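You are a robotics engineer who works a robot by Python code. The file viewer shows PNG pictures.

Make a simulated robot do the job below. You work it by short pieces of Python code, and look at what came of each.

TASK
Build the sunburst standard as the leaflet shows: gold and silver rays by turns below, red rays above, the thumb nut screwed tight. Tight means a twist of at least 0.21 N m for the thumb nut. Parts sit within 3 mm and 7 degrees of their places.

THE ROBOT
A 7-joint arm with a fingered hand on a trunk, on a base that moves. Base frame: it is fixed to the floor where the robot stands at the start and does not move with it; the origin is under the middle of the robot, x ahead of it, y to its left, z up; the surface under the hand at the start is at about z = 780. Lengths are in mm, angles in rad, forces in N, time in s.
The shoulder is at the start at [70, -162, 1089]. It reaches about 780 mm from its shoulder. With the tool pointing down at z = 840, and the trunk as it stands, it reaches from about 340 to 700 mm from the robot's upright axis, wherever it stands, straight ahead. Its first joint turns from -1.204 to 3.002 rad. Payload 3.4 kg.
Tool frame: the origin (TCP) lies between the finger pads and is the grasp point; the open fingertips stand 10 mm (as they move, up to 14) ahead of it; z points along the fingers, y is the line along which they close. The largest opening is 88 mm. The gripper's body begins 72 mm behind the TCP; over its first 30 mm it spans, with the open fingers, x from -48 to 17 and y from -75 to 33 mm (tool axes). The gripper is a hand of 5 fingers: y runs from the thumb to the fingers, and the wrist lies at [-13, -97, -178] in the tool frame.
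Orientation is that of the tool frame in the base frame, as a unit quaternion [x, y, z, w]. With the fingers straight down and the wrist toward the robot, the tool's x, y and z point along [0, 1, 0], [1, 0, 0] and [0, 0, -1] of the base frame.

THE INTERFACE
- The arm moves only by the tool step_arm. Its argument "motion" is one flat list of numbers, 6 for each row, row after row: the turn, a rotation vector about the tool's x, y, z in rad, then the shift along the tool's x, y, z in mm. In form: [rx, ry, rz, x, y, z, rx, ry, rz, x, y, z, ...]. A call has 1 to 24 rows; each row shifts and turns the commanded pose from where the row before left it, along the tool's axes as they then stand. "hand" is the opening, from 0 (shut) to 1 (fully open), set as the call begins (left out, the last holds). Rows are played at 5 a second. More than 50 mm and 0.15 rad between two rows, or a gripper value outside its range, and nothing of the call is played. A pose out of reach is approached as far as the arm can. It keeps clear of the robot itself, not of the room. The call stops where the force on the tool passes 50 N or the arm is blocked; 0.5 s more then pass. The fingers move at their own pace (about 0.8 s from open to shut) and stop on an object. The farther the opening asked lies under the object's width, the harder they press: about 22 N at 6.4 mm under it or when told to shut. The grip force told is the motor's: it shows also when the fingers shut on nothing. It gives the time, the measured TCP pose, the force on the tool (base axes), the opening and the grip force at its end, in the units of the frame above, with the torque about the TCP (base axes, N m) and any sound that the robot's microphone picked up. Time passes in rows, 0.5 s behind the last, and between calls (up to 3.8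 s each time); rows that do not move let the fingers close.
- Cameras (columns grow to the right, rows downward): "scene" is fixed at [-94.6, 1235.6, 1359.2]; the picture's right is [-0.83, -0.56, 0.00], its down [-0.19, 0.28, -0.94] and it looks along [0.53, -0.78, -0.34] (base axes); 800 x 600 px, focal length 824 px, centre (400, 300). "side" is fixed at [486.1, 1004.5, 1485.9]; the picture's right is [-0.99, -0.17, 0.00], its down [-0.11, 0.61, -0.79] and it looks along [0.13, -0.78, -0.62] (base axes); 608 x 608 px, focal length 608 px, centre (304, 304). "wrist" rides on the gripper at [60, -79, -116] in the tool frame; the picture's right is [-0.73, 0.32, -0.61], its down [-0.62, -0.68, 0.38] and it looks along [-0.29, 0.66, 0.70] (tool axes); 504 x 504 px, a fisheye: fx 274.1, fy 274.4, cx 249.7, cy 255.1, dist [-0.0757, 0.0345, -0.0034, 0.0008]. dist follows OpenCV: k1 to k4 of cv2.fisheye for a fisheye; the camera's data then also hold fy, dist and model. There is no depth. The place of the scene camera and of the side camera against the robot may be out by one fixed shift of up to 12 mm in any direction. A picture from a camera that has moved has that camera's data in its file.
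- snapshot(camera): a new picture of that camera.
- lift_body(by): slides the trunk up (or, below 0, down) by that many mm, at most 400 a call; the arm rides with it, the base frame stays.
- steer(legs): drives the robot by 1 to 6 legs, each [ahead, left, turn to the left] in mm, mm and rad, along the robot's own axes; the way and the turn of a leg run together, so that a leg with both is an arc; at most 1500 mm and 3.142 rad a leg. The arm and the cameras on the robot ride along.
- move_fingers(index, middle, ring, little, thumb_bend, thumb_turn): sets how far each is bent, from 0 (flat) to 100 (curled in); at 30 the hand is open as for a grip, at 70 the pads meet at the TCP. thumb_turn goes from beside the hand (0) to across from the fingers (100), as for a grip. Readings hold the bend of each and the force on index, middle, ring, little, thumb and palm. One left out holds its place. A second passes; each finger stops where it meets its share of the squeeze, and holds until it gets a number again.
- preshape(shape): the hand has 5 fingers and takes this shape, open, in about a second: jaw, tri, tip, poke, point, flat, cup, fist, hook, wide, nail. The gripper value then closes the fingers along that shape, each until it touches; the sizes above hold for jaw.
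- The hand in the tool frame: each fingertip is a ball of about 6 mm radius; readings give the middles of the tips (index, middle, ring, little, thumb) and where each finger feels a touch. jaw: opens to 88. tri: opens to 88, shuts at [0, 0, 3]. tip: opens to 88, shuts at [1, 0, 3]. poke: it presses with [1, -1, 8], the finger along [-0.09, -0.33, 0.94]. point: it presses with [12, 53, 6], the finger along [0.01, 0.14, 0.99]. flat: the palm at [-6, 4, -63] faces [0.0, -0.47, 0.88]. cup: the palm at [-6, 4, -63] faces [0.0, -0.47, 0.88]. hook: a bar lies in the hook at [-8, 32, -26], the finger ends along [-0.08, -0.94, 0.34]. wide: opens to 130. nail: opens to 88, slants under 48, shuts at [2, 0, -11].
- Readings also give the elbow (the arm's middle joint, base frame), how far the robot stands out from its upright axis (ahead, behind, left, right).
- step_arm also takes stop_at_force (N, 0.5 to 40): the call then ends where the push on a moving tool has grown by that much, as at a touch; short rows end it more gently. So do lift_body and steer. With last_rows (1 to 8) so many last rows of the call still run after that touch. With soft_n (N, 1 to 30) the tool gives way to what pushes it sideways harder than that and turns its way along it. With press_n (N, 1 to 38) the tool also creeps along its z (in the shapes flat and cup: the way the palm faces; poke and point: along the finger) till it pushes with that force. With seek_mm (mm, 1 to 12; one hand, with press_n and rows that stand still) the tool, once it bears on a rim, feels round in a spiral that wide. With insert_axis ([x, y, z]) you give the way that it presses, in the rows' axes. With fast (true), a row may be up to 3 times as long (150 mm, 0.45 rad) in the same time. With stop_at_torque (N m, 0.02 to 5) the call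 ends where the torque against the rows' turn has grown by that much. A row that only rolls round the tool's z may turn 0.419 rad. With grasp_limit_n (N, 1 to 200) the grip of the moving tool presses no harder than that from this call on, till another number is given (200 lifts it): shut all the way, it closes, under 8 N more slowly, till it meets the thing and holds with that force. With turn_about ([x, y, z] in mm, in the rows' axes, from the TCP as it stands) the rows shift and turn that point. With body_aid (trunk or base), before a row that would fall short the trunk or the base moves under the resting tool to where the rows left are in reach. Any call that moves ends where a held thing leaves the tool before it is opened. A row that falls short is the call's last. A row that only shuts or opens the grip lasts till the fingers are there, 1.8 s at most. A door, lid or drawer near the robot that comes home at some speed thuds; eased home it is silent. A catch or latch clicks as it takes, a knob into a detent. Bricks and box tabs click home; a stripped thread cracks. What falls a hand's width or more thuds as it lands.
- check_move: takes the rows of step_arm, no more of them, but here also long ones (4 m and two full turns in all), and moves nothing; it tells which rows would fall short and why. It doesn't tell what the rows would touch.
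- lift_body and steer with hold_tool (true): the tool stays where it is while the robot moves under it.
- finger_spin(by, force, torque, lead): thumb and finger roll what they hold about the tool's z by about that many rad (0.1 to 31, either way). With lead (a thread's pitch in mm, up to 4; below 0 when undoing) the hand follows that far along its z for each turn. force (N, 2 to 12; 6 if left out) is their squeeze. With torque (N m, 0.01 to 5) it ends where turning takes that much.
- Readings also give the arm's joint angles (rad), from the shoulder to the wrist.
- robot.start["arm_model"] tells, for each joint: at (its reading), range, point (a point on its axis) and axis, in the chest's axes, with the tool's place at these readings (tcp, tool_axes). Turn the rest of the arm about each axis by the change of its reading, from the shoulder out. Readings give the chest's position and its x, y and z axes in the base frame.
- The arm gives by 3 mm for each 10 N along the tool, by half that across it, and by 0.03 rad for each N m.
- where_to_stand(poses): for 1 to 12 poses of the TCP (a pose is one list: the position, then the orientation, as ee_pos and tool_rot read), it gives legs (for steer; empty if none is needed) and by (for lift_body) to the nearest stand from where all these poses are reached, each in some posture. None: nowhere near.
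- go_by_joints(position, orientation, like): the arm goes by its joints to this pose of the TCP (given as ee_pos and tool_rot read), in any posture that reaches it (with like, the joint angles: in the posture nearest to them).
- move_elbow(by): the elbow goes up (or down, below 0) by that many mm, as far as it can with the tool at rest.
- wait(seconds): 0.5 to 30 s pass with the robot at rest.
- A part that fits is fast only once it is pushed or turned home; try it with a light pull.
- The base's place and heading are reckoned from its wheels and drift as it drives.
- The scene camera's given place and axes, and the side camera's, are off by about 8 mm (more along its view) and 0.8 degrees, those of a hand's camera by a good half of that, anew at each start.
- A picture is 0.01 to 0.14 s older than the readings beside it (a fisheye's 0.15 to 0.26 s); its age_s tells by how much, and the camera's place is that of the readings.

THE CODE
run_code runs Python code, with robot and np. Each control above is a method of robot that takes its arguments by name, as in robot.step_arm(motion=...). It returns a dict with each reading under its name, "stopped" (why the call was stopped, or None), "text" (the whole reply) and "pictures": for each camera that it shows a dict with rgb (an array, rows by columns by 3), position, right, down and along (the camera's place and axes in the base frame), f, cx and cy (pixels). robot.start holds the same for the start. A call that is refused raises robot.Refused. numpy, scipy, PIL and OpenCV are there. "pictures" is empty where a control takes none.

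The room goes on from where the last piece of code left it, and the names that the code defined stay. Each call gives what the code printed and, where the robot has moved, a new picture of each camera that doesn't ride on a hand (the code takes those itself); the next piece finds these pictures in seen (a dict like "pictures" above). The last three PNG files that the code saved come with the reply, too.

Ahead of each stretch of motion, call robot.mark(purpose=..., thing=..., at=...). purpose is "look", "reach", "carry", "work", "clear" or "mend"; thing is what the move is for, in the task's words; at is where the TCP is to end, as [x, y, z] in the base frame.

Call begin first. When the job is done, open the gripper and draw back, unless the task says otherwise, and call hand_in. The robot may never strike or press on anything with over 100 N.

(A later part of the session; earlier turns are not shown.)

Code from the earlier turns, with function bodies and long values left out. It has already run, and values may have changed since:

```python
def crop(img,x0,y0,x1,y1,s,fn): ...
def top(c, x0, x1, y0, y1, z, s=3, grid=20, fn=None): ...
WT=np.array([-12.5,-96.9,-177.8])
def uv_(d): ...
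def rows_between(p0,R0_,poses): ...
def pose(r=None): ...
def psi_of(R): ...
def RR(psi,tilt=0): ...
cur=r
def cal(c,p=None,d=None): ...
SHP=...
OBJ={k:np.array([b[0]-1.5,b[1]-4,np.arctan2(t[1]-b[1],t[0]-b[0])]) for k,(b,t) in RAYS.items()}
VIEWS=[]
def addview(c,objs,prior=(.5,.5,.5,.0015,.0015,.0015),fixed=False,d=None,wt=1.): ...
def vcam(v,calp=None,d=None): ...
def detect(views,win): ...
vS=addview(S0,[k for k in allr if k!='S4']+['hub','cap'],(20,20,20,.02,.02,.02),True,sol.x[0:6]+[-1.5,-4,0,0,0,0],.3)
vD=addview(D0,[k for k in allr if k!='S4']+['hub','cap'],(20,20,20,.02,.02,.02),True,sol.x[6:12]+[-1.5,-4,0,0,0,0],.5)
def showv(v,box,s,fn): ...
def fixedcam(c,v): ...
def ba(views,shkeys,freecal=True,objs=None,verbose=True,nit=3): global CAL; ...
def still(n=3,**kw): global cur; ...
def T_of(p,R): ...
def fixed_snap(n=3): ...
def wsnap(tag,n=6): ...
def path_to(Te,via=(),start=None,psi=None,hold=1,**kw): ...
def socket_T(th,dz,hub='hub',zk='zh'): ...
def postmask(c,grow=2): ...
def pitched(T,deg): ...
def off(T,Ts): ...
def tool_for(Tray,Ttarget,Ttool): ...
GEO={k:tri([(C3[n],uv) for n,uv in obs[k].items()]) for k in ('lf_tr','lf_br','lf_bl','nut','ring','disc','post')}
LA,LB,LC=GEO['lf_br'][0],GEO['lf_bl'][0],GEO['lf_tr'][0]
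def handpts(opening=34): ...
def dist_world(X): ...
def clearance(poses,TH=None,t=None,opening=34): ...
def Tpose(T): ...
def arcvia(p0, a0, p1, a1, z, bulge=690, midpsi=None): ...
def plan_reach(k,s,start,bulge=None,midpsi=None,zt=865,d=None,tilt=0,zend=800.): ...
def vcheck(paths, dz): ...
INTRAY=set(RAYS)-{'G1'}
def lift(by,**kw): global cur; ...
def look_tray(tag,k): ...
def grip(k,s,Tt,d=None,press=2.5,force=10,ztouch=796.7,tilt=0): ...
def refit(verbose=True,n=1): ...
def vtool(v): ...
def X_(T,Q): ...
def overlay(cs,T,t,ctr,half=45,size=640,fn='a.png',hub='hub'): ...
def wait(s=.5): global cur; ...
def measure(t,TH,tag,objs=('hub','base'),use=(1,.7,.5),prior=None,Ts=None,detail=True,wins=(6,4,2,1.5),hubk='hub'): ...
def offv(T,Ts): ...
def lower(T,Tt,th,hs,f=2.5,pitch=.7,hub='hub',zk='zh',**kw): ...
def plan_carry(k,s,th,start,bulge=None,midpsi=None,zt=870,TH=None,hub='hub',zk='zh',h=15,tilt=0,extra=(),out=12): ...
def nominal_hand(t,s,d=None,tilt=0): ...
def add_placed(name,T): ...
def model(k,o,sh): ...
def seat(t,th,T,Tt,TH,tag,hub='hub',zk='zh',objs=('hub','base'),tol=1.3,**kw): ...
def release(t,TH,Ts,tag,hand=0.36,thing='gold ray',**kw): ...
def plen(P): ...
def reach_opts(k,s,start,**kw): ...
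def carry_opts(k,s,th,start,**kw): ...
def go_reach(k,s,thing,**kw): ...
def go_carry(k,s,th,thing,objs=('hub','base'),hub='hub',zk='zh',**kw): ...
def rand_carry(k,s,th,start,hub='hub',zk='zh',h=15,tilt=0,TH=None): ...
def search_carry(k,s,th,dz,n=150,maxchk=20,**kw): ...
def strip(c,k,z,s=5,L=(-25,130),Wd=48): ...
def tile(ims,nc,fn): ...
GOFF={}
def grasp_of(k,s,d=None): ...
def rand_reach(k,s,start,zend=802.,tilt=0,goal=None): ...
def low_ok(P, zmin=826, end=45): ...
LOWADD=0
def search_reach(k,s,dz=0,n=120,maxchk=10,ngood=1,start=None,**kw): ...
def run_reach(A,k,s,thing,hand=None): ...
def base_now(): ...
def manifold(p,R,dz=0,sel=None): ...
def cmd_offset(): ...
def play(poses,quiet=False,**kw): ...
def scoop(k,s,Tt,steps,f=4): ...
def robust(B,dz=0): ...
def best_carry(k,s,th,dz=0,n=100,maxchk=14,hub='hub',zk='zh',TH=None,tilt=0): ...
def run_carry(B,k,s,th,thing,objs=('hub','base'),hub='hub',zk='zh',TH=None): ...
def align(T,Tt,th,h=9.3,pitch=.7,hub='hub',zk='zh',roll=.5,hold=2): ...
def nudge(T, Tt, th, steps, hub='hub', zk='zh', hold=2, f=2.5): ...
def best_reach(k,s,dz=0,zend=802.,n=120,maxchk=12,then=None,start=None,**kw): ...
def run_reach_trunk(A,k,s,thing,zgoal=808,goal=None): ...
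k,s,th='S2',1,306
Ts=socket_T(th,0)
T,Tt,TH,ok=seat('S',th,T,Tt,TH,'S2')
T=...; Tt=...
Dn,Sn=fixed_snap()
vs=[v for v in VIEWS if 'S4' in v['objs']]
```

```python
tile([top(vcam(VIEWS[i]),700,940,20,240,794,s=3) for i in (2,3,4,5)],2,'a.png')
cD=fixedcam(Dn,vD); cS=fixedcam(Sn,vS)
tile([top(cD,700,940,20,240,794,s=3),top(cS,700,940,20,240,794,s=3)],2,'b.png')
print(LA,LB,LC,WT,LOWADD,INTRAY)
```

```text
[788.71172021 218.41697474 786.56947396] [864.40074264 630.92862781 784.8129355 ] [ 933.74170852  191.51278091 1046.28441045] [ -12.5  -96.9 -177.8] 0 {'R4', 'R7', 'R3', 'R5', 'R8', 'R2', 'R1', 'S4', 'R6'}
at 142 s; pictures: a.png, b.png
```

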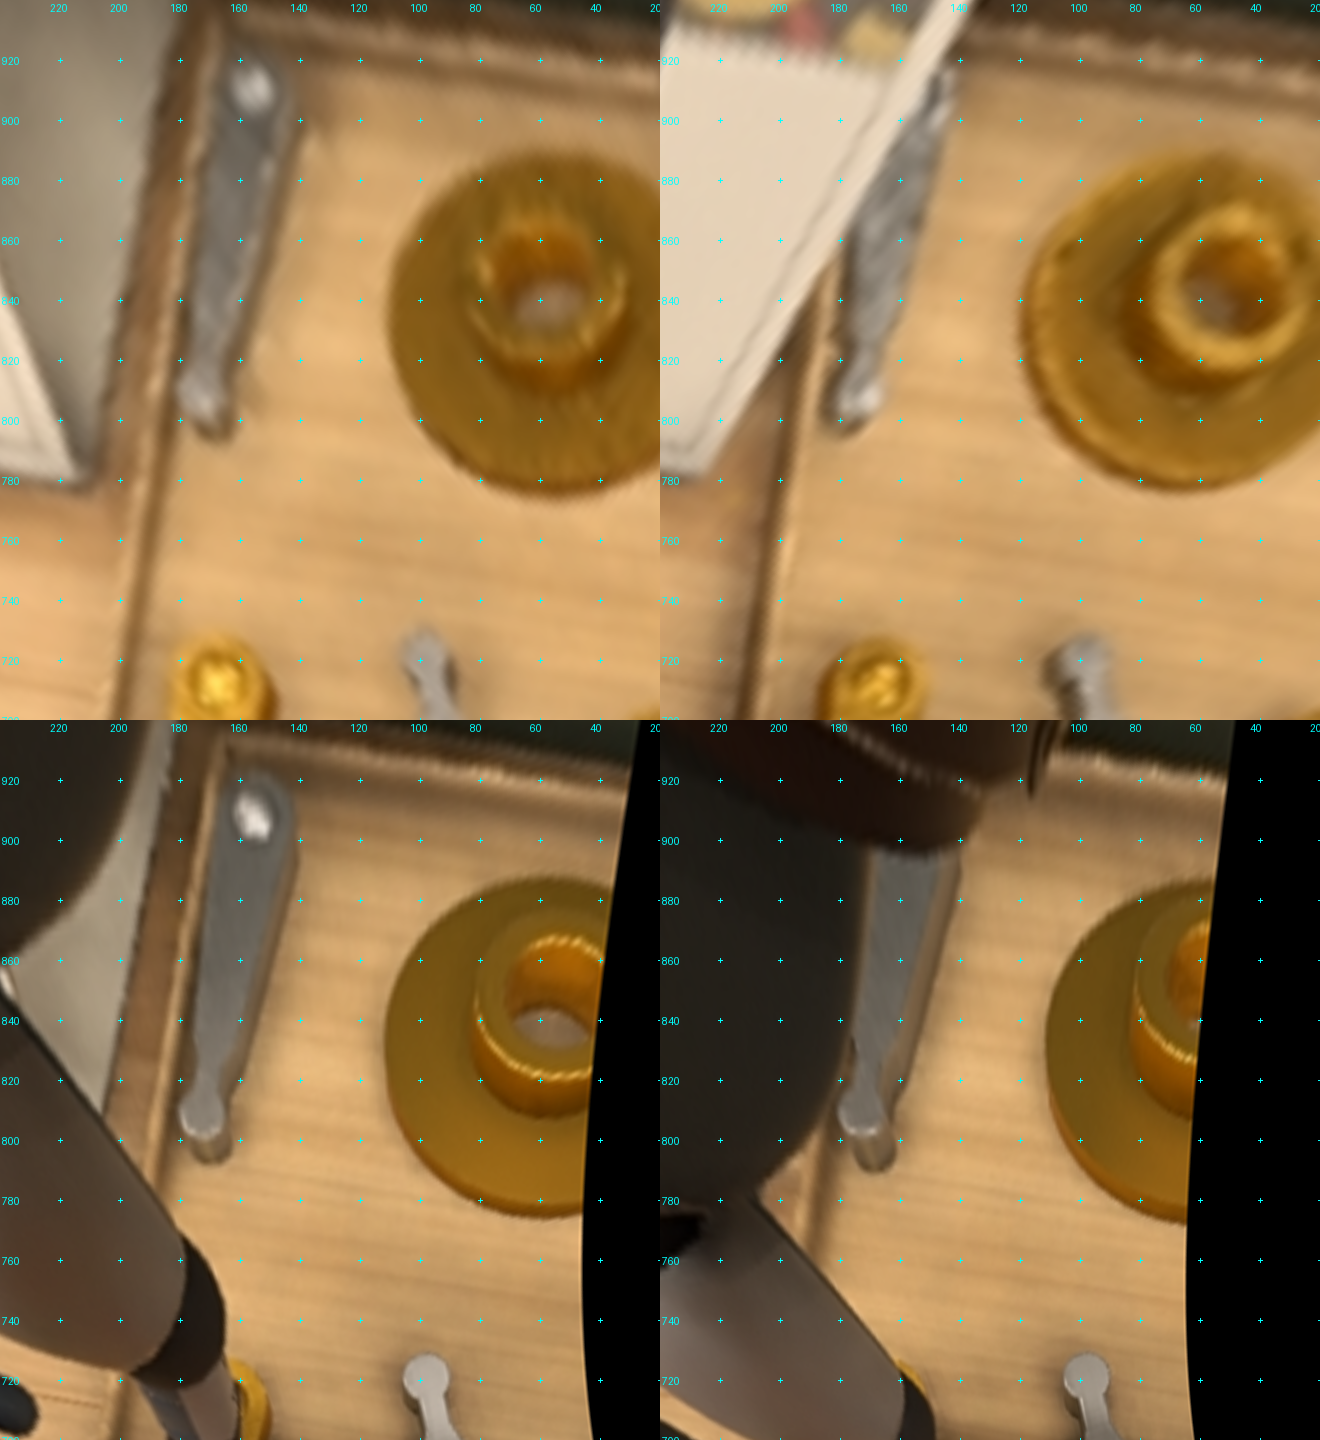

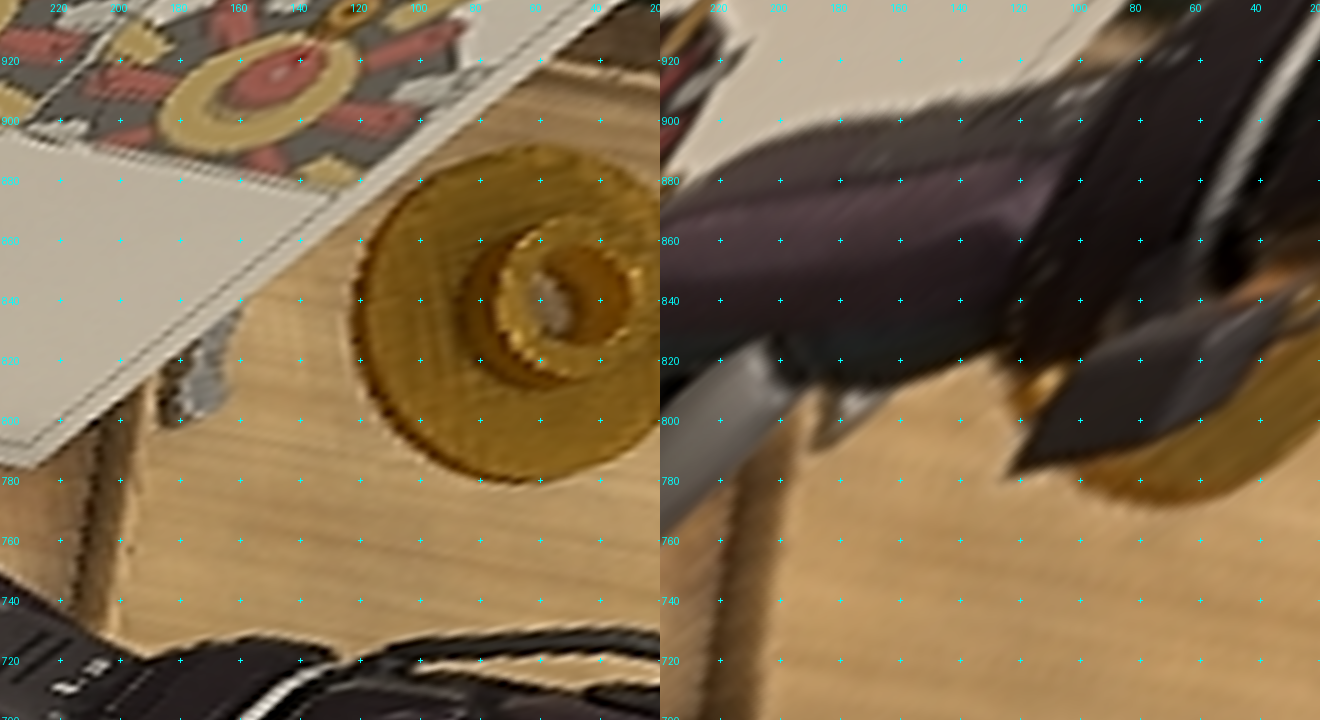

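```python
x,y,a=OBJ['S4']; ad=np.degrees(a); ax=uv_(ad); lf=uv_(ad+90)
p,R=pose(); b0=np.array([x,y])
def S4plan(dz,dT=50,back=105,right=19,psi=None):
    g=b0+dT*ax; ps=ad if psi is None else psi
    st=(p,R)
    A=path_to(T_of(np.r_[g,812-dz],RR(ps)),[(p[0],p[1],885,37),(725,260,900,15),(*(g-35*ax),900-dz*0.2,ps)],hold=0)
    A2=[(np.r_[g,804.],RR(ps))]
    ge=g-back*ax-right*lf
    D=[(np.r_[g+(ge-g)*f,804.],RR(ps)) for f in (.25,.5,.75,1)]
    gg=b0+60*ax-back*ax-right*lf
    G=path_to(T_of(np.r_[gg,796],RR(ad+95)),[(*ge,825,ps+10),(*gg,825,ad+95)],start=D[-1],hold=0)
    return A,A2,D,G,g,ge,gg
for dz in (0,-40,-70,-100,-130):
    A,A2,D,G,g,ge,gg=S4plan(dz)
    r=robot.check_move(motion=rows_between(p,R,[A[i] for i in np.linspace(0,len(A)-1,7).round().astype(int)]+[(q-[0,0,dz],Q) for q,Q in A2+D+[G[i] for i in np.linspace(0,len(G)-1,10).round().astype(int)]]))
    print(dz,g.round(),gg.round(),r.get('would fall short','')[:260])
    print('   ',clearance(A),clearance(A2+D),clearance(G))
```

```text
0 [857. 164.] [760. 162.] 
    {'post': 71, 'leaflet': 6, 'wall': 38, 'disc': 197} {'post': 209, 'leaflet': 19, 'wall': 38, 'disc': 178} {'post': 215, 'leaflet': 21, 'wall': 122, 'disc': 157}
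-40 [857. 164.] [760. 162.] 
    {'post': 71, 'leaflet': 9, 'wall': 38, 'disc': 206} {'post': 209, 'leaflet': 19, 'wall': 38, 'disc': 178} {'post': 215, 'leaflet': 21, 'wall': 122, 'disc': 157}
-70 [857. 164.] [760. 162.] 
    {'post': 71, 'leaflet': 11, 'wall': 38, 'disc': 217} {'post': 209, 'leaflet': 19, 'wall': 38, 'disc': 178} {'post': 215, 'leaflet': 21, 'wall': 122, 'disc': 157}
-100 [857. 164.] [760. 162.] 
    {'post': 71, 'leaflet': 14, 'wall': 38, 'disc': 230} {'post': 209, 'leaflet': 19, 'wall': 38, 'disc': 178} {'post': 215, 'leaflet': 21, 'wall': 122, 'disc': 157}
-130 [857. 164.] [760. 162.] 
    {'post': 71, 'leaflet': 17, 'wall': 38, 'disc': 243} {'post': 209, 'leaflet': 19, 'wall': 38, 'disc': 178} {'post': 215, 'leaflet': 21, 'wall': 122, 'disc': 157}
at 142 s; pictures: scene, side
```

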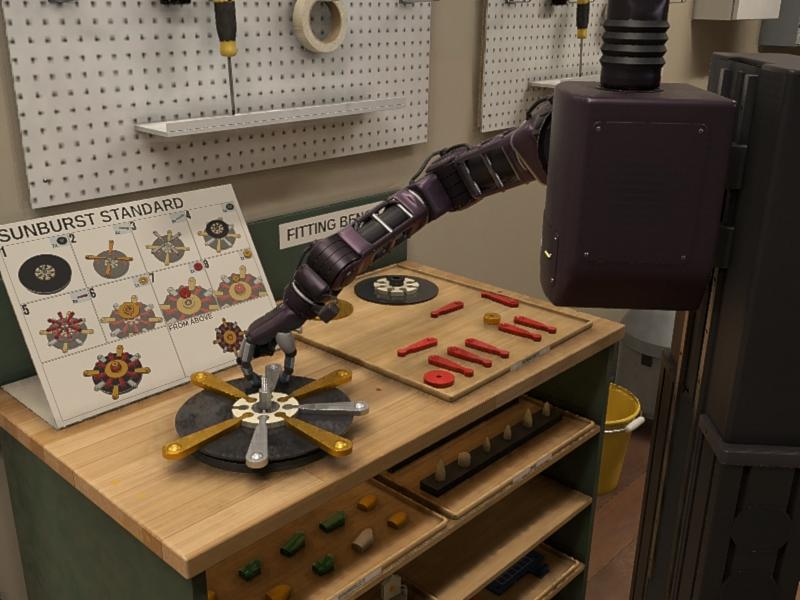

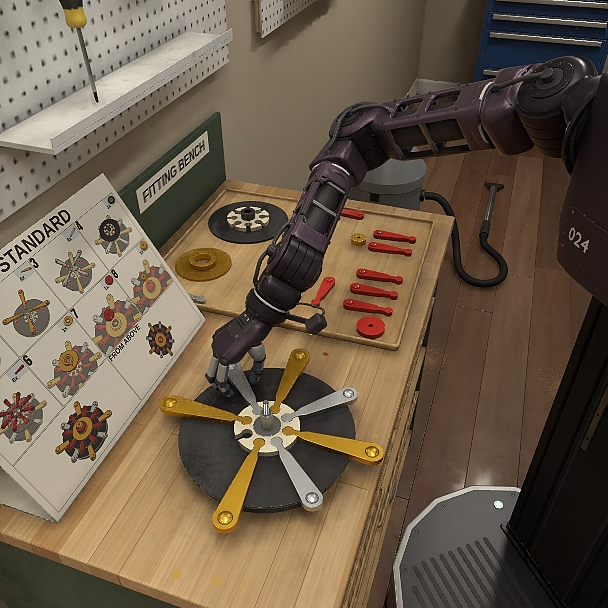

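```python
DZ=80
g=b0+48*ax
A=path_to(T_of(np.r_[g,813+DZ],RR(ad)),[(p[0],p[1],895,37),(705,240,900,10),(790,160,895,ad)],hold=0)
print(len(A),clearance([pose()]+A),'|',robust(A,0))
print(clearance([A[-1],(np.r_[g,804.],RR(ad))]))
_,A2,D,G,g,ge,gg=S4plan(0,48)
Asub=[A[i] for i in np.linspace(0,len(A)-1,4).round().astype(int)]
st=G[-1]
res=[]
for i in range(60):
    B,via=rand_carry('S4',1,36,st,h=17)
    if not low_ok([st]+B,end=60): continue
    cl=clearance(B,nominal_hand('S',1),'S',24)
    if min(cl.values())<14: continue
    res.append((len(B)+plen(B)/100,B,via,cl))
res.sort(key=lambda x:x[0])
for sc,B,via,cl in res[:4]:
    for dz in (0,-40,-80,-120):
        Q=Asub+[(q-[0,0,dz],Q_) for q,Q_ in A2+[D[-1]]+[G[i] for i in np.linspace(0,len(G)-1,5).round().astype(int)]+[B[i] for i in np.linspace(0,len(B)-1,12).round().astype(int)]+[(B[-1][0]-[0,0,18],B[-1][1])]]
        print(round(sc,1),dz,cl,robot.check_move(motion=rows_between(p,R,Q)).get('would fall short','')[:120])
```

```text
11 {'post': 68, 'leaflet': 20, 'wall': 40, 'disc': 214} | 
{'post': 248, 'leaflet': 19, 'wall': 40, 'disc': 195}
19.1 0 {'post': 14, 'leaflet': 21, 'wall': 122, 'disc': 161} 
19.1 -40 {'post': 14, 'leaflet': 21, 'wall': 122, 'disc': 161} 
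19.1 -80 {'post': 14, 'leaflet': 21, 'wall': 122, 'disc': 161} 
19.1 -120 {'post': 14, 'leaflet': 21, 'wall': 122, 'disc': 161} 
19.2 0 {'post': 14, 'leaflet': 14, 'wall': 122, 'disc': 161} 
19.2 -40 {'post': 14, 'leaflet': 14, 'wall': 122, 'disc': 161} 
19.2 -80 {'post': 14, 'leaflet': 14, 'wall': 122, 'disc': 161} 
19.2 -120 {'post': 14, 'leaflet': 14, 'wall': 122, 'disc': 161} 
19.3 0 {'post': 14, 'leaflet': 23, 'wall': 122, 'disc': 161} 
19.3 -40 {'post': 14, 'leaflet': 23, 'wall': 122, 'disc': 161} 
19.3 -80 {'post': 14, 'leaflet': 23, 'wall': 122, 'disc': 161} 
19.3 -120 {'post': 14, 'leaflet': 23, 'wall': 122, 'disc': 161} 
19.3 0 {'post': 14, 'leaflet': 23, 'wall': 122, 'disc': 161} 
19.3 -40 {'post': 14, 'leaflet': 23, 'wall': 122, 'disc': 161} 
19.3 -80 {'post': 14, 'leaflet': 23, 'wall': 122, 'disc': 161} 
19.3 -120 {'post': 14, 'leaflet': 23, 'wall': 122, 'disc': 161}
at 142 s; pictures: scene, side
```

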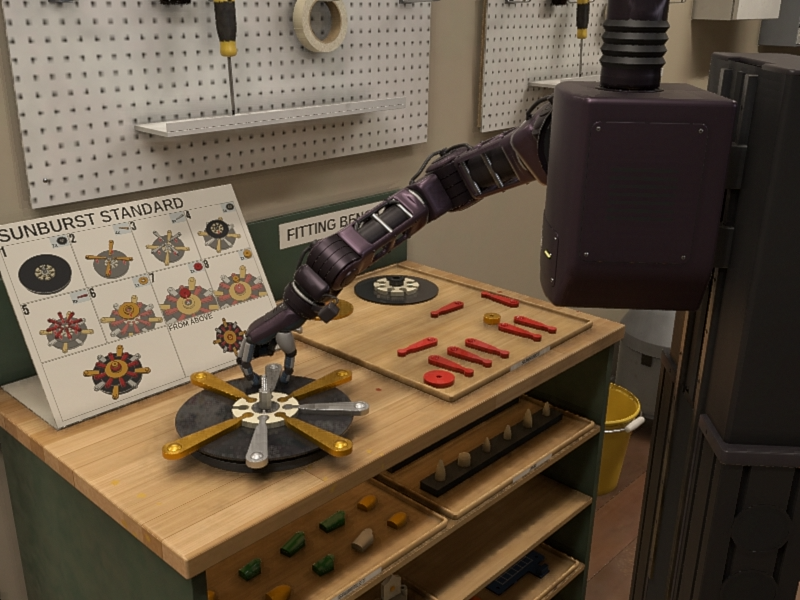

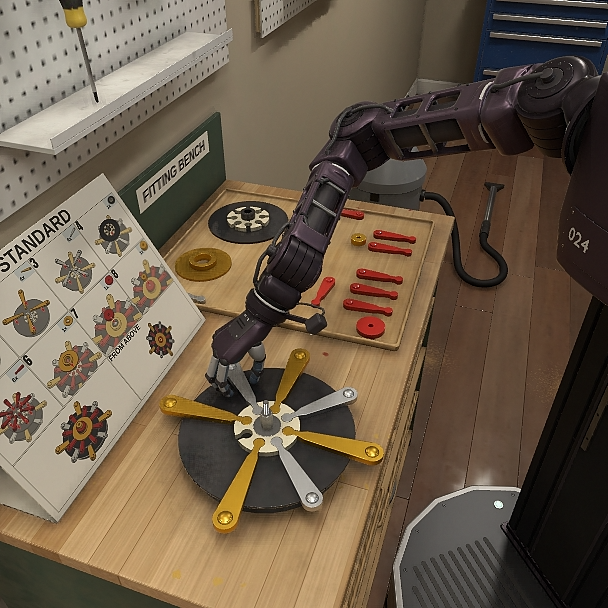

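```python
print([ (q-p).round(1) for q,_ in A[:3]])
robot.mark(purpose='reach',thing='silver ray in the far corner',at=[float(g[0]),float(g[1]),804.])
r=play(A); assert not r['stopped'] and not r.get('short'); print('elbow',r['elbow'])
by=815-r['ee_pos'][2]; assert r['elbow'][2]+by>900
lift(float(by)); wait(.5)
v,Tt=look_tray('atS4',"S4"); print(Tt[:3,3].round(1),g.round(1),psi_of(Tt[:3,:3]))
tile([top(vcam(v),740,940,80,240,794,s=4)],1,'b.png')
```

```text
[array([ 0.2, -1.4, 19.5]), array([  2.6, -16.6,  55. ]), array([  7.7, -49.2,  75.1])]
t 145.0 pos [856.1 163.9 894.7] psi -9.57 err [ 0.8 -0.6  1.7] [0.09 0.07 0.26] F [0.2, 0.5, 0.7] w 28.7 q [ 1.03  1.2  -1.26  1.26  0.91 -0.89  0.98] zc 1203.6 stopped: None
elbow [526.8, 60.0, 1141.3]
lift [854.9, 164.5, 814.3] [147.6, 344.9, 1124.3] None
t 147.1 [855.4, 163.4, 814.2] w 28.7 [0.0, 0.0, 0.1, 0.0, 0.0, 0.0] [[7.9, 21.3, 3.3], [-7.2, 21.4, 3.2], [-0.4, -22.1, 3.2]] None [-0.25, 0.28, -0.35]
view d [ 0.02  0.14 -0.46] [0.2 0.2 0.2] {'S4': 59}
[855.4 163.6 813.7] [855.3 164.5] -9.454899132229691
at 147 s; pictures: scene, side, a.png, b.png
```

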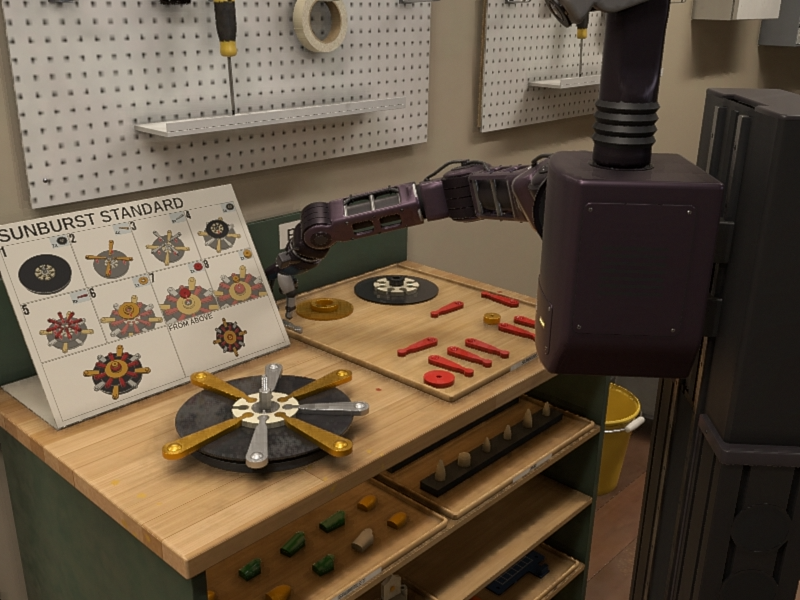

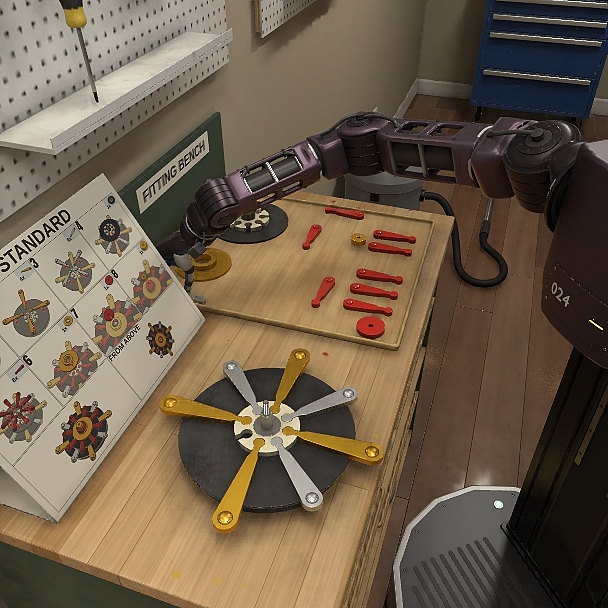

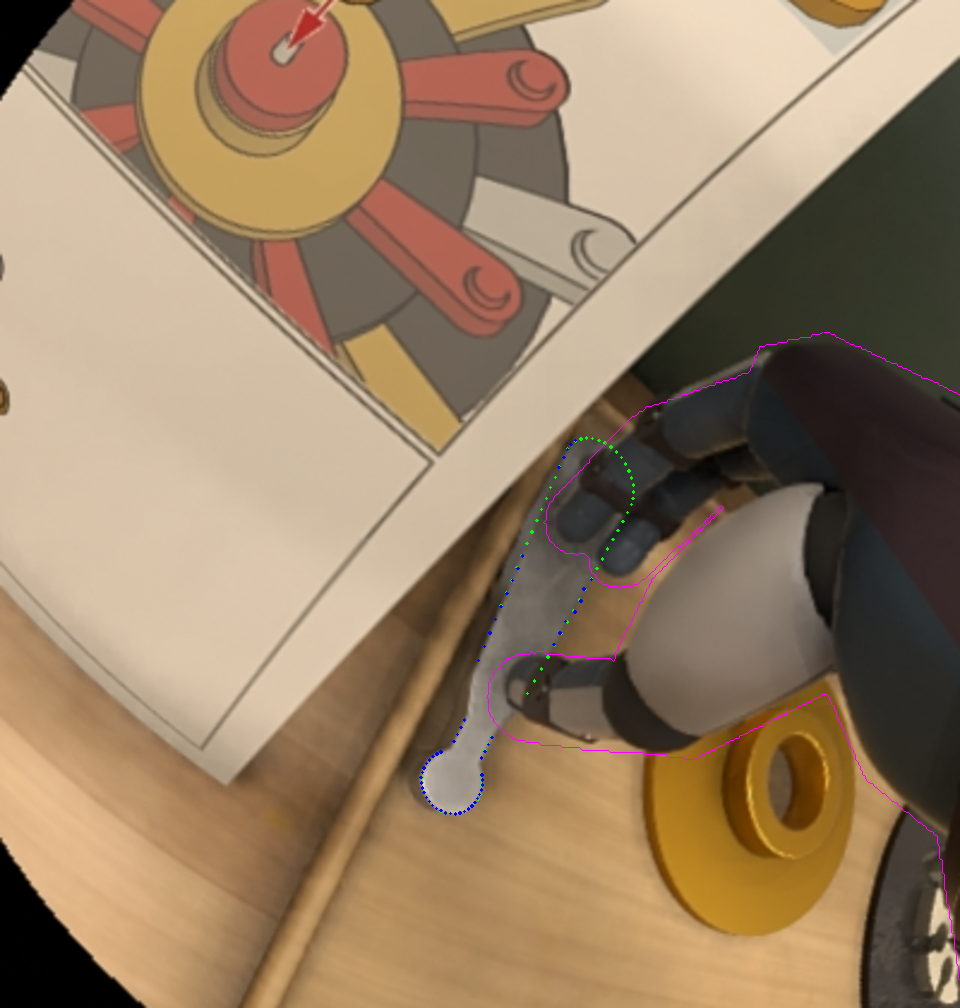

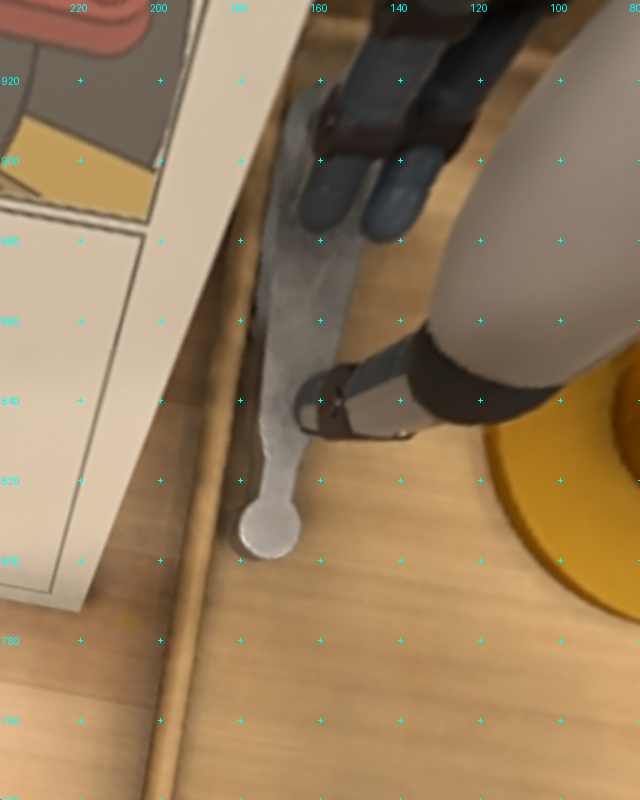

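```python
p,R=pose(); dl=np.r_[g,805.3]-Tt[:3,3]
r=play([(p+dl*[1,1,.65],R),(p+dl,R)],quiet=True)
r=still(2,press_n=3.5)
p,R=pose(); Dv=np.r_[-106*ax-23*lf,0]
robot.mark(purpose='work',thing='silver ray: slide it out of the corner',at=[float(x_) for x_ in p+Dv])
fs=np.array([.05,.15,.29,.45,.61,.76,.88,.96,1,1])
P=[(p+Dv*f,R) for f in fs]
r=play(P,press_n=3.5); print(r['finger forces'],r.get('touch'))
c=wsnap('dragS4'); cc=cal(c)
tile([top(cc,660,900,80,240,794,s=4)],1,'b.png')
```

```text
t 148.8 [855.3, 164.7, 805.2] F [1.0, -0.8, 2.5] M [0.04, -0.05, -0.01] w 30.7 grip 0.0 [2.1, 0.7, 0.0, 0.1, 0.0, 0.0] tips [[7.9, 21.3, 3.3], [-7.2, 21.4, 3.2], [-0.2, -21.1, 2.2]] touch [[8.5, 22.1, 9.5], [-9.9, 20.5, 10.0], None, None, None] None {'mean force': [-0.05, 0.11, 1.97]}
t 151.3 pos [746.5 160.9 805.6] psi -9.66 err [-0.4  0.8  0.4] [ 0.06 -0.25 -0.16] F [1.0, -0.8, 4.6] w 31.1 q [ 0.85  1.48 -1.29  1.82  0.67 -0.94  1.43] zc 1123.7 stopped: None
[3.8, 0.4, 0.0, 0.0, 0.6, 0.0] [[9.4, 22.9, 9.4], None, None, None, [3.4, -24.7, 9.9]]
at 151 s; pictures: scene, side, b.png
```

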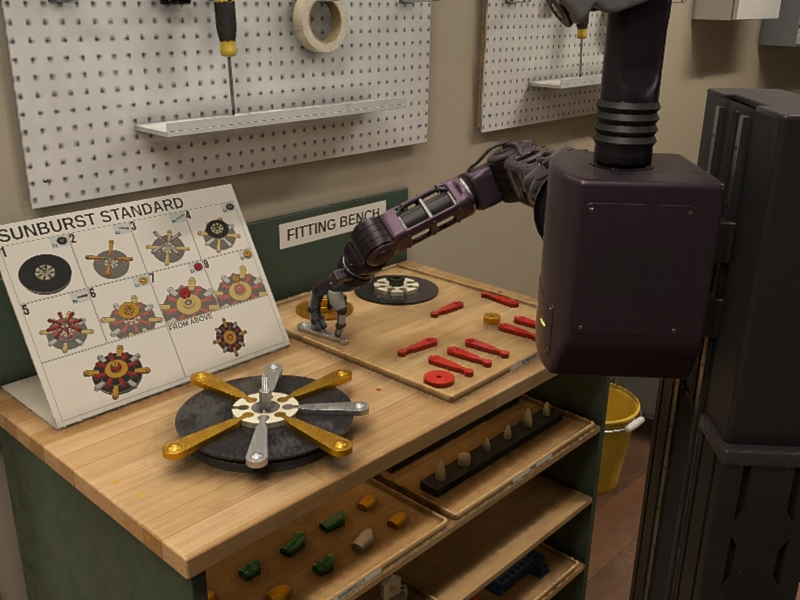

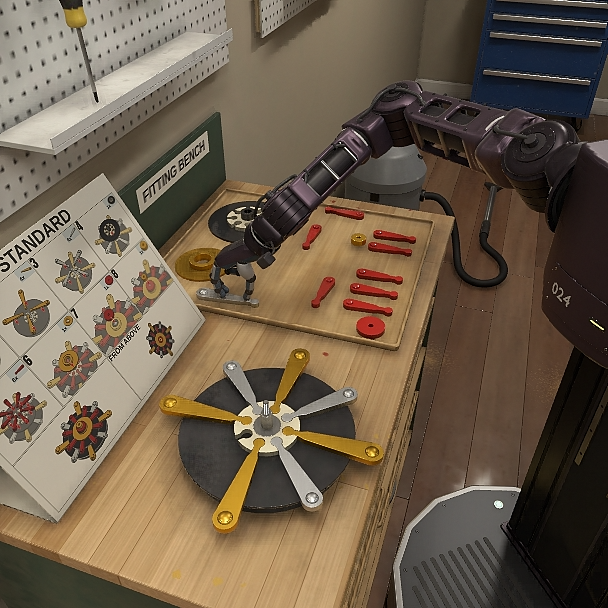

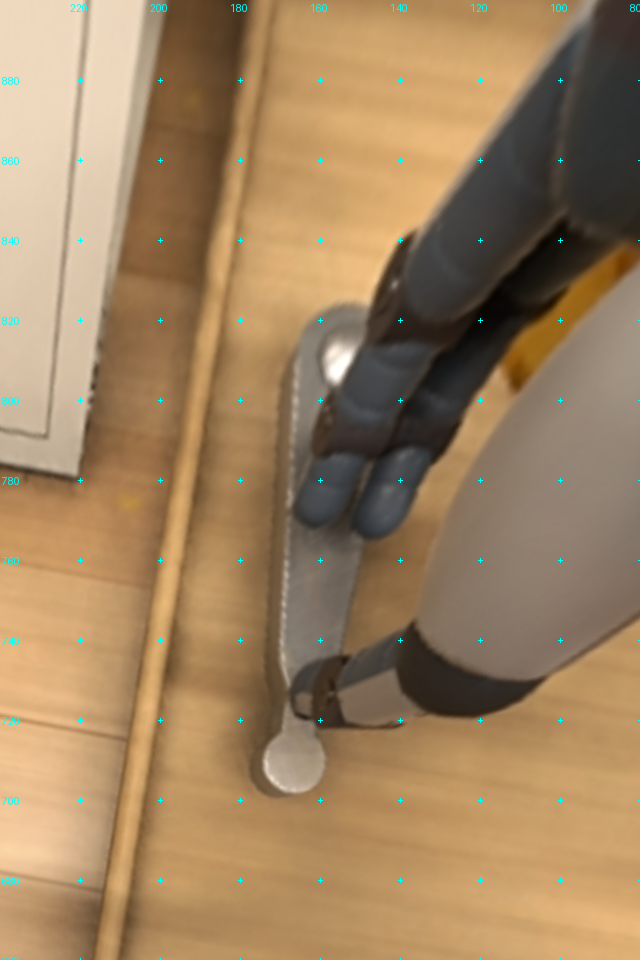

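```python
OBJ['S4o']=OBJ['S4'].copy()
for v in VIEWS:
    if 'S4' in v['objs']:
        v['objs']=['S4o' if k=='S4' else k for k in v['objs']]
        if 'm' in v and 'S4' in v['m']: v['m']['S4o']=v['m'].pop('S4')
OBJ['S4']=np.array([709.5,166.5,np.radians(-8)])
v=addview(c,['S4'],prior=(.3,.3,.3,.001,.001,.001))
for win in (4,2,1.5): detect([v],win); ba([v],['S4'],False,objs=['S4'],verbose=False,nit=2) if 0 else None
```

```text
at 151 s; pictures: none, as the robot has not moved
```

```python
v=VIEWS[-1]
for win in (4,2,1.5): detect([v],win); ba([v],[],False,objs=['S4'],verbose=False,nit=2)
print(OBJ['S4'][:2].round(2),np.degrees(OBJ['S4'][2]).round(2),v['d'].round(3),int((v['m']['S4'][2]>0).sum()))
showv(v,np.array((0,60,400,480)),2.4,'a.png')
gg,a=grasp_of('S4',1); p,R=pose(); print(gg,a,GOFF)
A=path_to(T_of(np.r_[gg,806.],RR(a)),[(p[0],p[1],822,ad),(*((p[:2]+gg)/2),824,(a+ad)/2),(*gg,820,a)],hold=0,wmax=.145)
print(len(A),clearance([pose()]+A),'|',robust(A)); print(np.array([[*q,psi_of(Q)] for q,Q in A]).round(1))
```

```text
[709.3  166.77] -7.59 [-0.    -0.    -0.166  0.     0.    -0.   ] 53
[768.77153671 158.843172  ] 87.41085523576129 {'S3': -4.3, 'S2': -1.0}
14 {'post': 211, 'leaflet': 20, 'wall': 110, 'disc': 161} | 
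[[747.3 160.8 815.9  -6.2]
 [749.1 160.7 820.8   1.6]
 [750.9 160.5 822.6   9.3]
 [752.7 160.3 823.1  17.1]
 [754.4 160.2 823.3  24.8]
 [756.2 160.  823.3  32.6]
 [758.  159.8 823.2  40.4]
 [759.8 159.7 822.9  48.1]
 [761.5 159.5 822.5  55.9]
 [763.3 159.3 822.   63.6]
 [765.1 159.2 820.8  71.4]
 [766.9 159.  818.2  79.2]
 [768.2 158.9 813.7  85. ]
 [768.8 158.8 806.   87.4]]
at 151 s; pictures: scene, side, a.png
```

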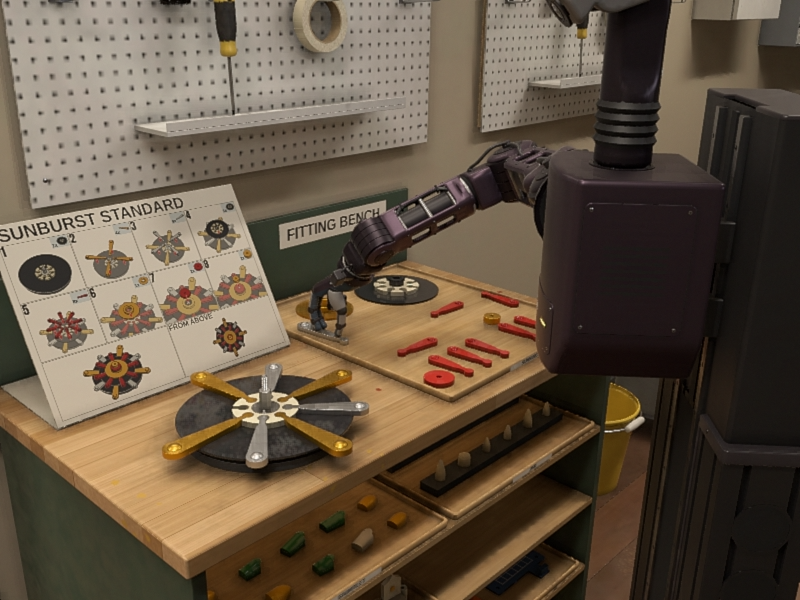

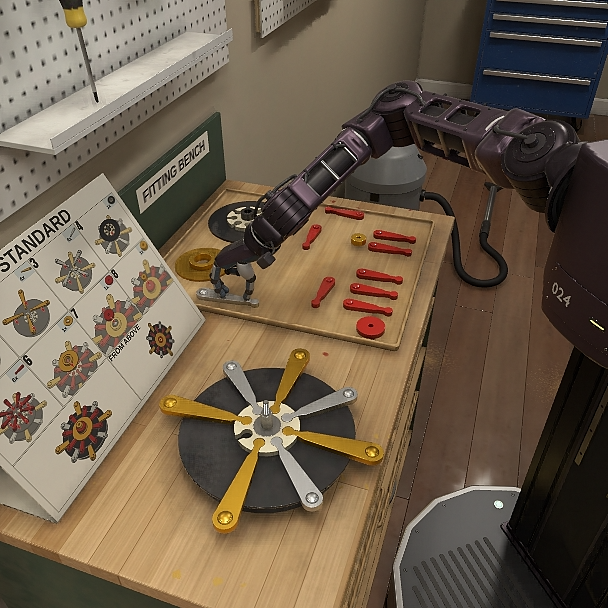

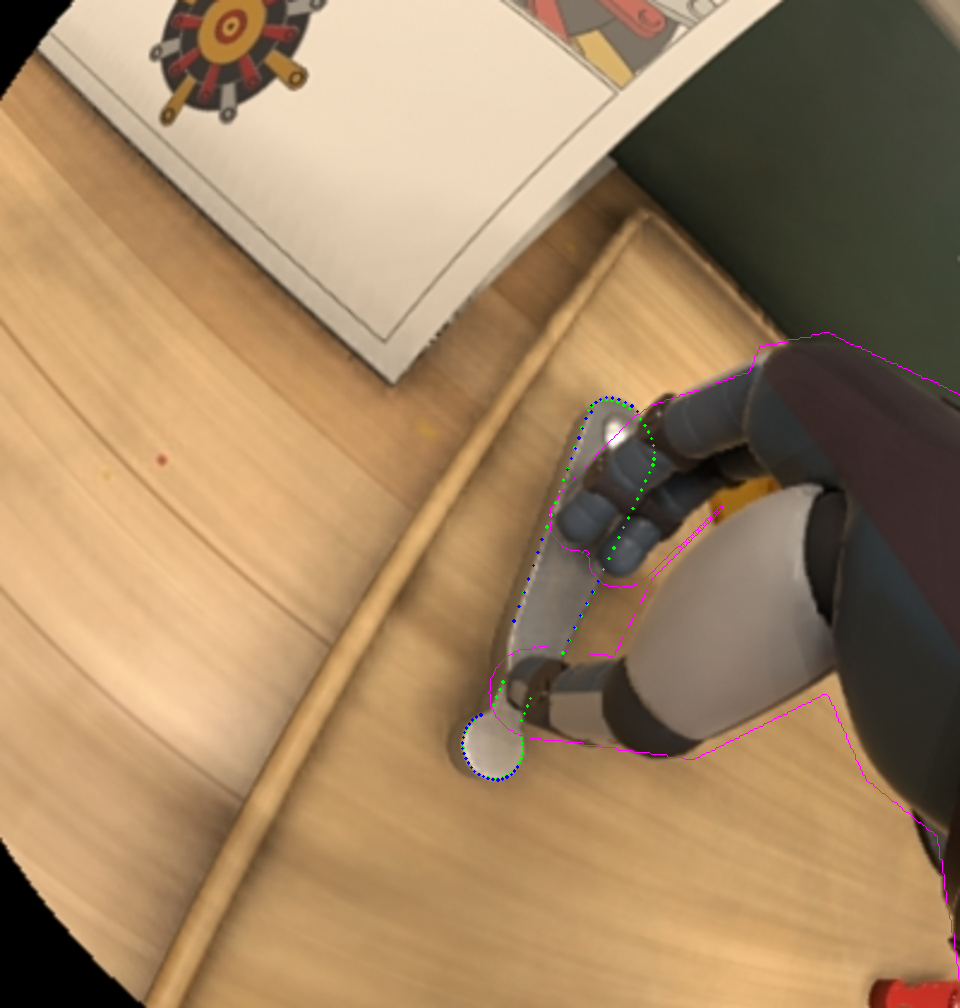

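```python
v,Tt=run_reach(A,'S4',1,'silver ray')
detect([v],2); ba([VIEWS[-2],v],[],False,objs=['S4'],verbose=False,nit=2); print(OBJ['S4'][:2].round(2),np.degrees(OBJ['S4'][2]).round(2)); Tt=vtool(v)
tile([strip(vcam(v),'S4',794)],1,'b.png')
```

```text
14 {'post': 211, 'leaflet': 20, 'wall': 110, 'disc': 161}
t 154.6 pos [769.1 160.  803.5] psi 87.48 err [ 0.3  1.2 -2.5] [0.35 0.34 0.07] F [0.6, 0.2, 0.7] w 30.3 q [ 0.92  1.2  -1.1   0.87  2.17 -1.26 -1.58] zc 1123.5 stopped: None
elbow [523.1, 54.8, 1051.2] [[6.5, 20.0, 3.1], [-7.2, 21.4, 3.2], [-0.4, -20.5, 1.8]]
view d [-0.17  0.1   0.25] [ 0.1  2.  -2.9] {'S4': 55, 'R6': 24}
[768.9 159.9 803.6] [768.8 158.8] 87.4
[709.29 167.26] -7.55
at 155 s; pictures: scene, side, a.png, b.png
```

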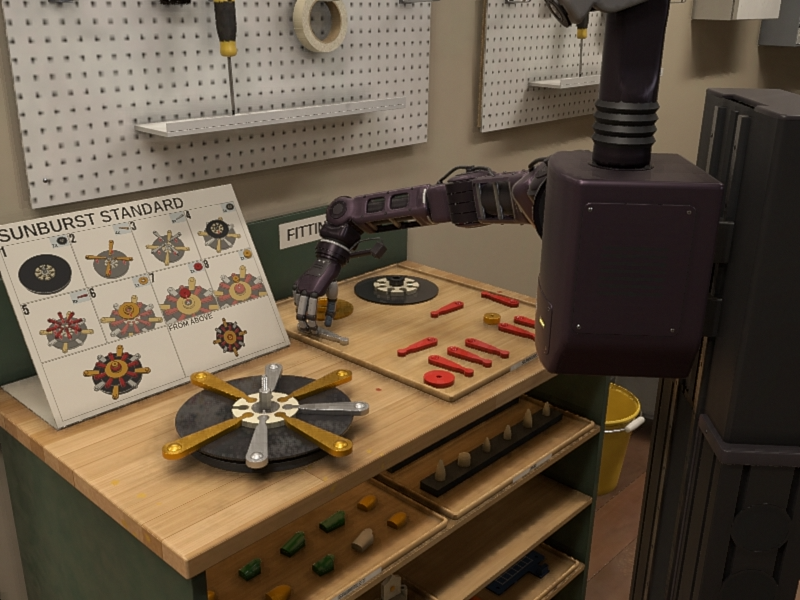

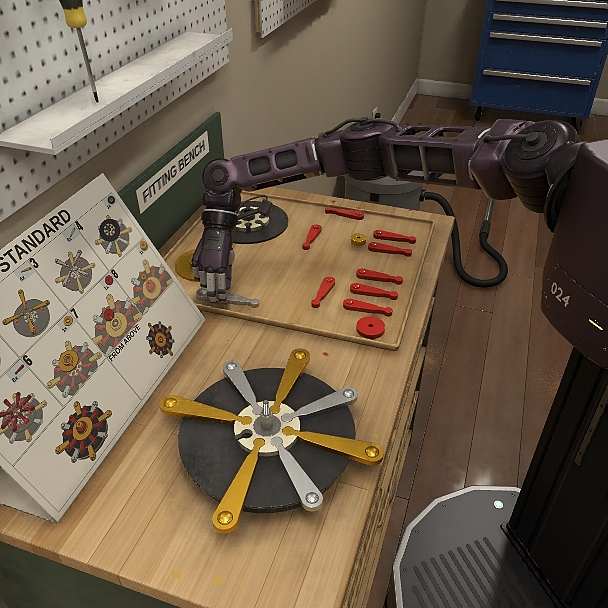

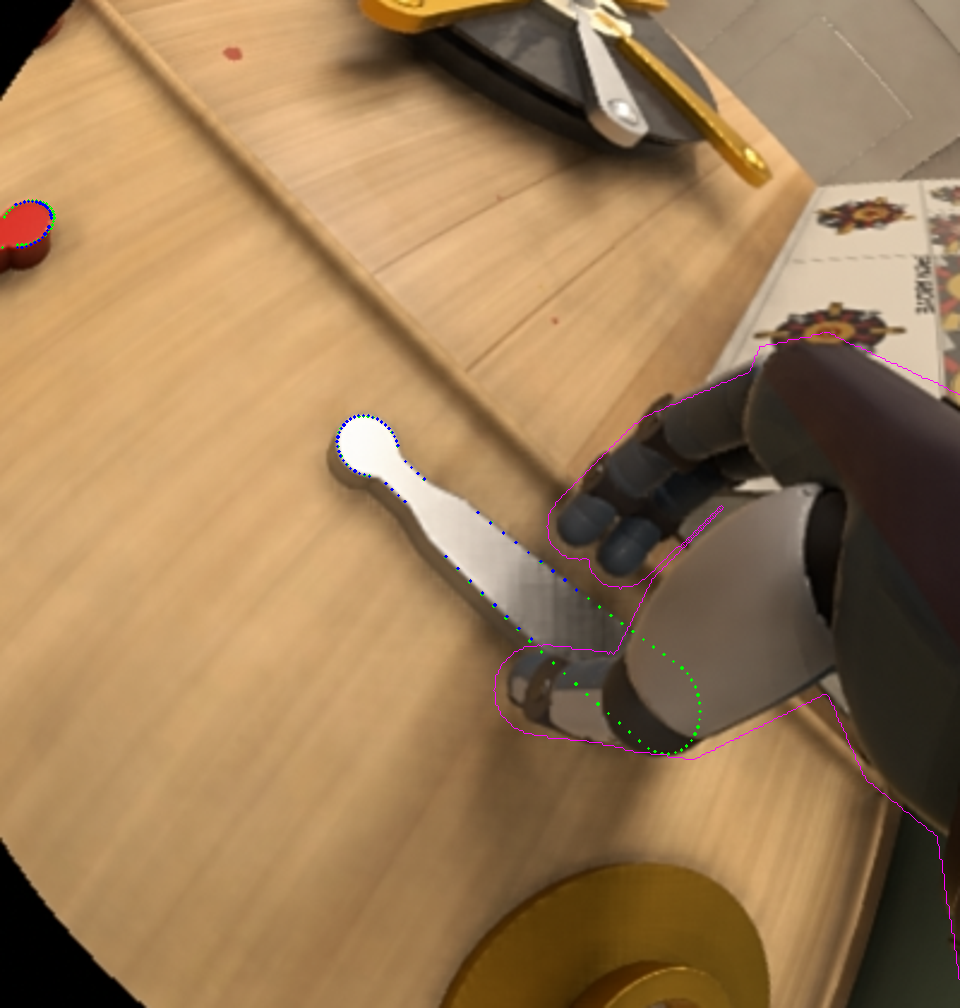

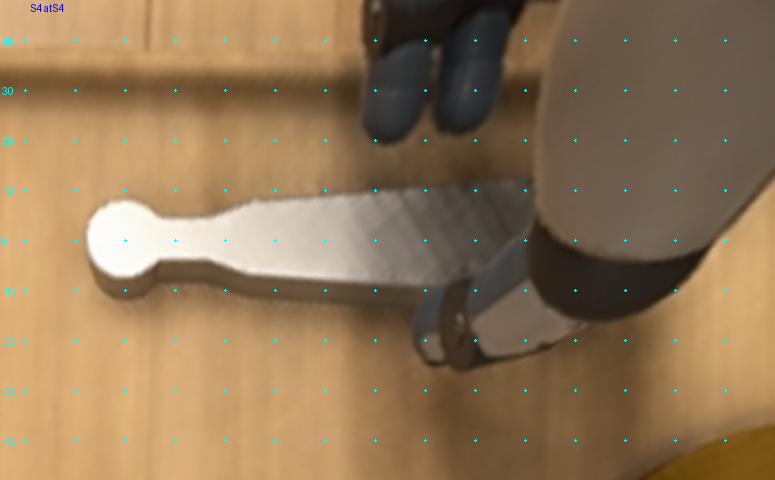

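```python
GOFF['S4']=-1.2
r=grip('S4',1,Tt,ztouch=796.0)
Ts=socket_T(36,0); B=best_carry('S4',1,36)
print(np.array([[*q,psi_of(Q)] for q,Q in B]).round(0)); print(clearance(B,nominal_hand('S',1),'S',24))
```

```text
t 156.2 [769.2, 156.2, 794.9] F [-0.4, -0.4, 4.2] M [0.06, 0.0, 0.03] w 30.5 grip 0.0 [2.2, 0.6, 0.0, 0.1, 0.6, 0.0] tips [[8.3, 21.0, 2.5], [-7.2, 21.4, 3.2], [-0.4, -20.5, 1.8]] touch [[9.4, 22.4, 10.4], [-12.0, 20.3, 10.4], None, None, [3.3, -24.3, 10.0]] None {'mean force': [0.28, 0.05, 1.77]}
t 157.6 [769.1, 155.5, 796.3] F [-0.2, 0.1, 2.9] M [0.07, -0.01, 0.01] w 15.7 grip 9.8 [6.6, 4.6, 0.2, 0.1, 8.4, 0.1] tips [[7.6, 14.1, 3.6], [-6.8, 13.8, 2.0], [0.8, -14.3, 2.1]] touch [[8.1, 12.0, 6.1], [-7.0, 10.2, 3.2], None, None, [0.0, -10.0, 2.3]] None {'mean force': [0.12, 0.57, 3.16]}
carry 0 19.1 [[769.0, 156.0, 845.0, 87.0], [691.0, 328.0, 851.0, 130.0], [709.0, 527.0, 862.0, 128.0]] 13 
[[769. 156. 802.  87.]
 [767. 161. 821.  89.]
 [753. 190. 840.  96.]
 [740. 220. 846. 103.]
 [726. 251. 848. 111.]
 [713. 287. 849. 118.]
 [704. 327. 851. 124.]
 [699. 367. 853. 127.]
 [699. 407. 855. 129.]
 [702. 448. 857. 129.]
 [704. 488. 856. 129.]
 [703. 517. 847. 128.]
 [700. 521. 834. 128.]
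 [700. 521. 834. 128.]
 [700. 521. 834. 128.]]
{'post': 13, 'leaflet': 14, 'wall': 110, 'disc': 157}
at 158 s; pictures: scene, side
```

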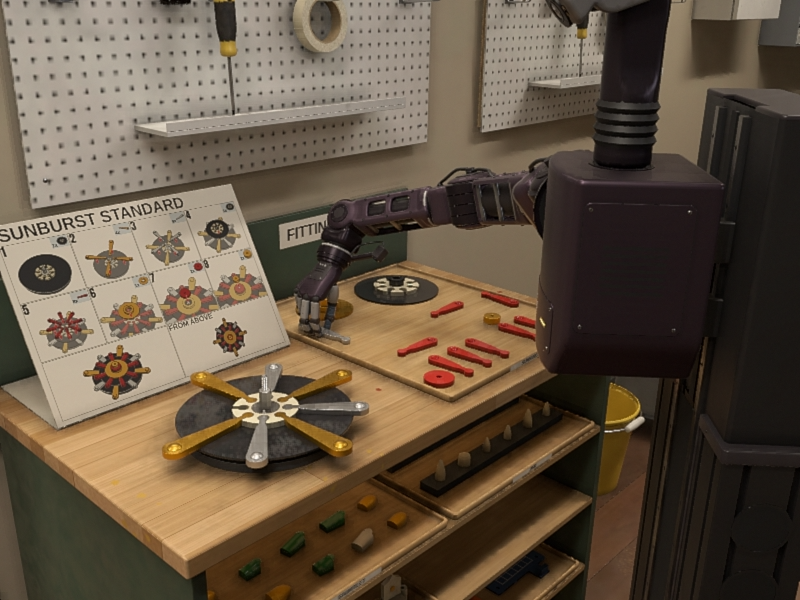

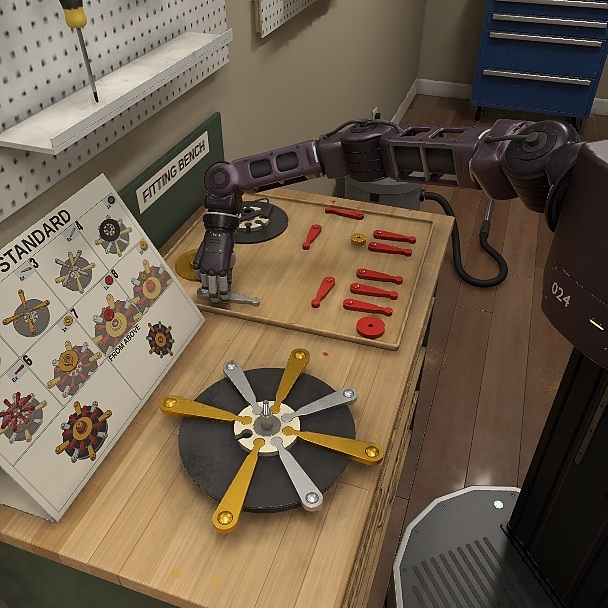

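```python
T,Tt,TH,v,cams=run_carry(B,'S4',1,36,'silver ray')
```

```text
t 160.8 pos [700.9 522.4 832.5] psi 128.28 err [ 1.4  1.9 -1.8] [ 0.15 -0.07 -0.05] F [0.4, -0.7, -0.5] w 14.5 q [ 1.34  0.5  -1.54  0.89  2.12 -1.28 -1.5 ] zc 1126.0 stopped: None
[4.3, 4.9, 0.1, 0.0, 9.1, 0.1] [[7.8, 9.8, 2.9], [-7.6, 9.3, 2.8], None, None, [-0.2, -10.3, 3.3]] elbow [588.3, 271.9, 1066.1]
view d [-0.55 -1.25 -0.8 ] [-1.6  1.7 -0.2] {'hub': 170, 'base': 43}
  wrist  offset along 1.42 across 3.22 height 13.72 yaw -2.26 pitch(ball down+) 0.49 roll -1.69 [0.18 0.83 1.16] [(49, 0.1)]
  fixed  offset along 1.54 across 3.13 height 13.88 yaw -1.54 pitch(ball down+) -0.20 roll -3.39 [0.26 0.55 0.49] [(59, 0.2), (67, 0.15)]
  all    offset along 1.46 across 3.13 height 13.87 yaw -1.79 pitch(ball down+) -0.41 roll -2.62 [0.11 0.11 0.14] [(48, 0.11), (57, 0.24), (68, 0.19)]
  in hand: ball [59.1  4.3  1.4] grasp pt [-0.7 -0.2  1.8]
at 161 s; pictures: scene, side, a.png
```

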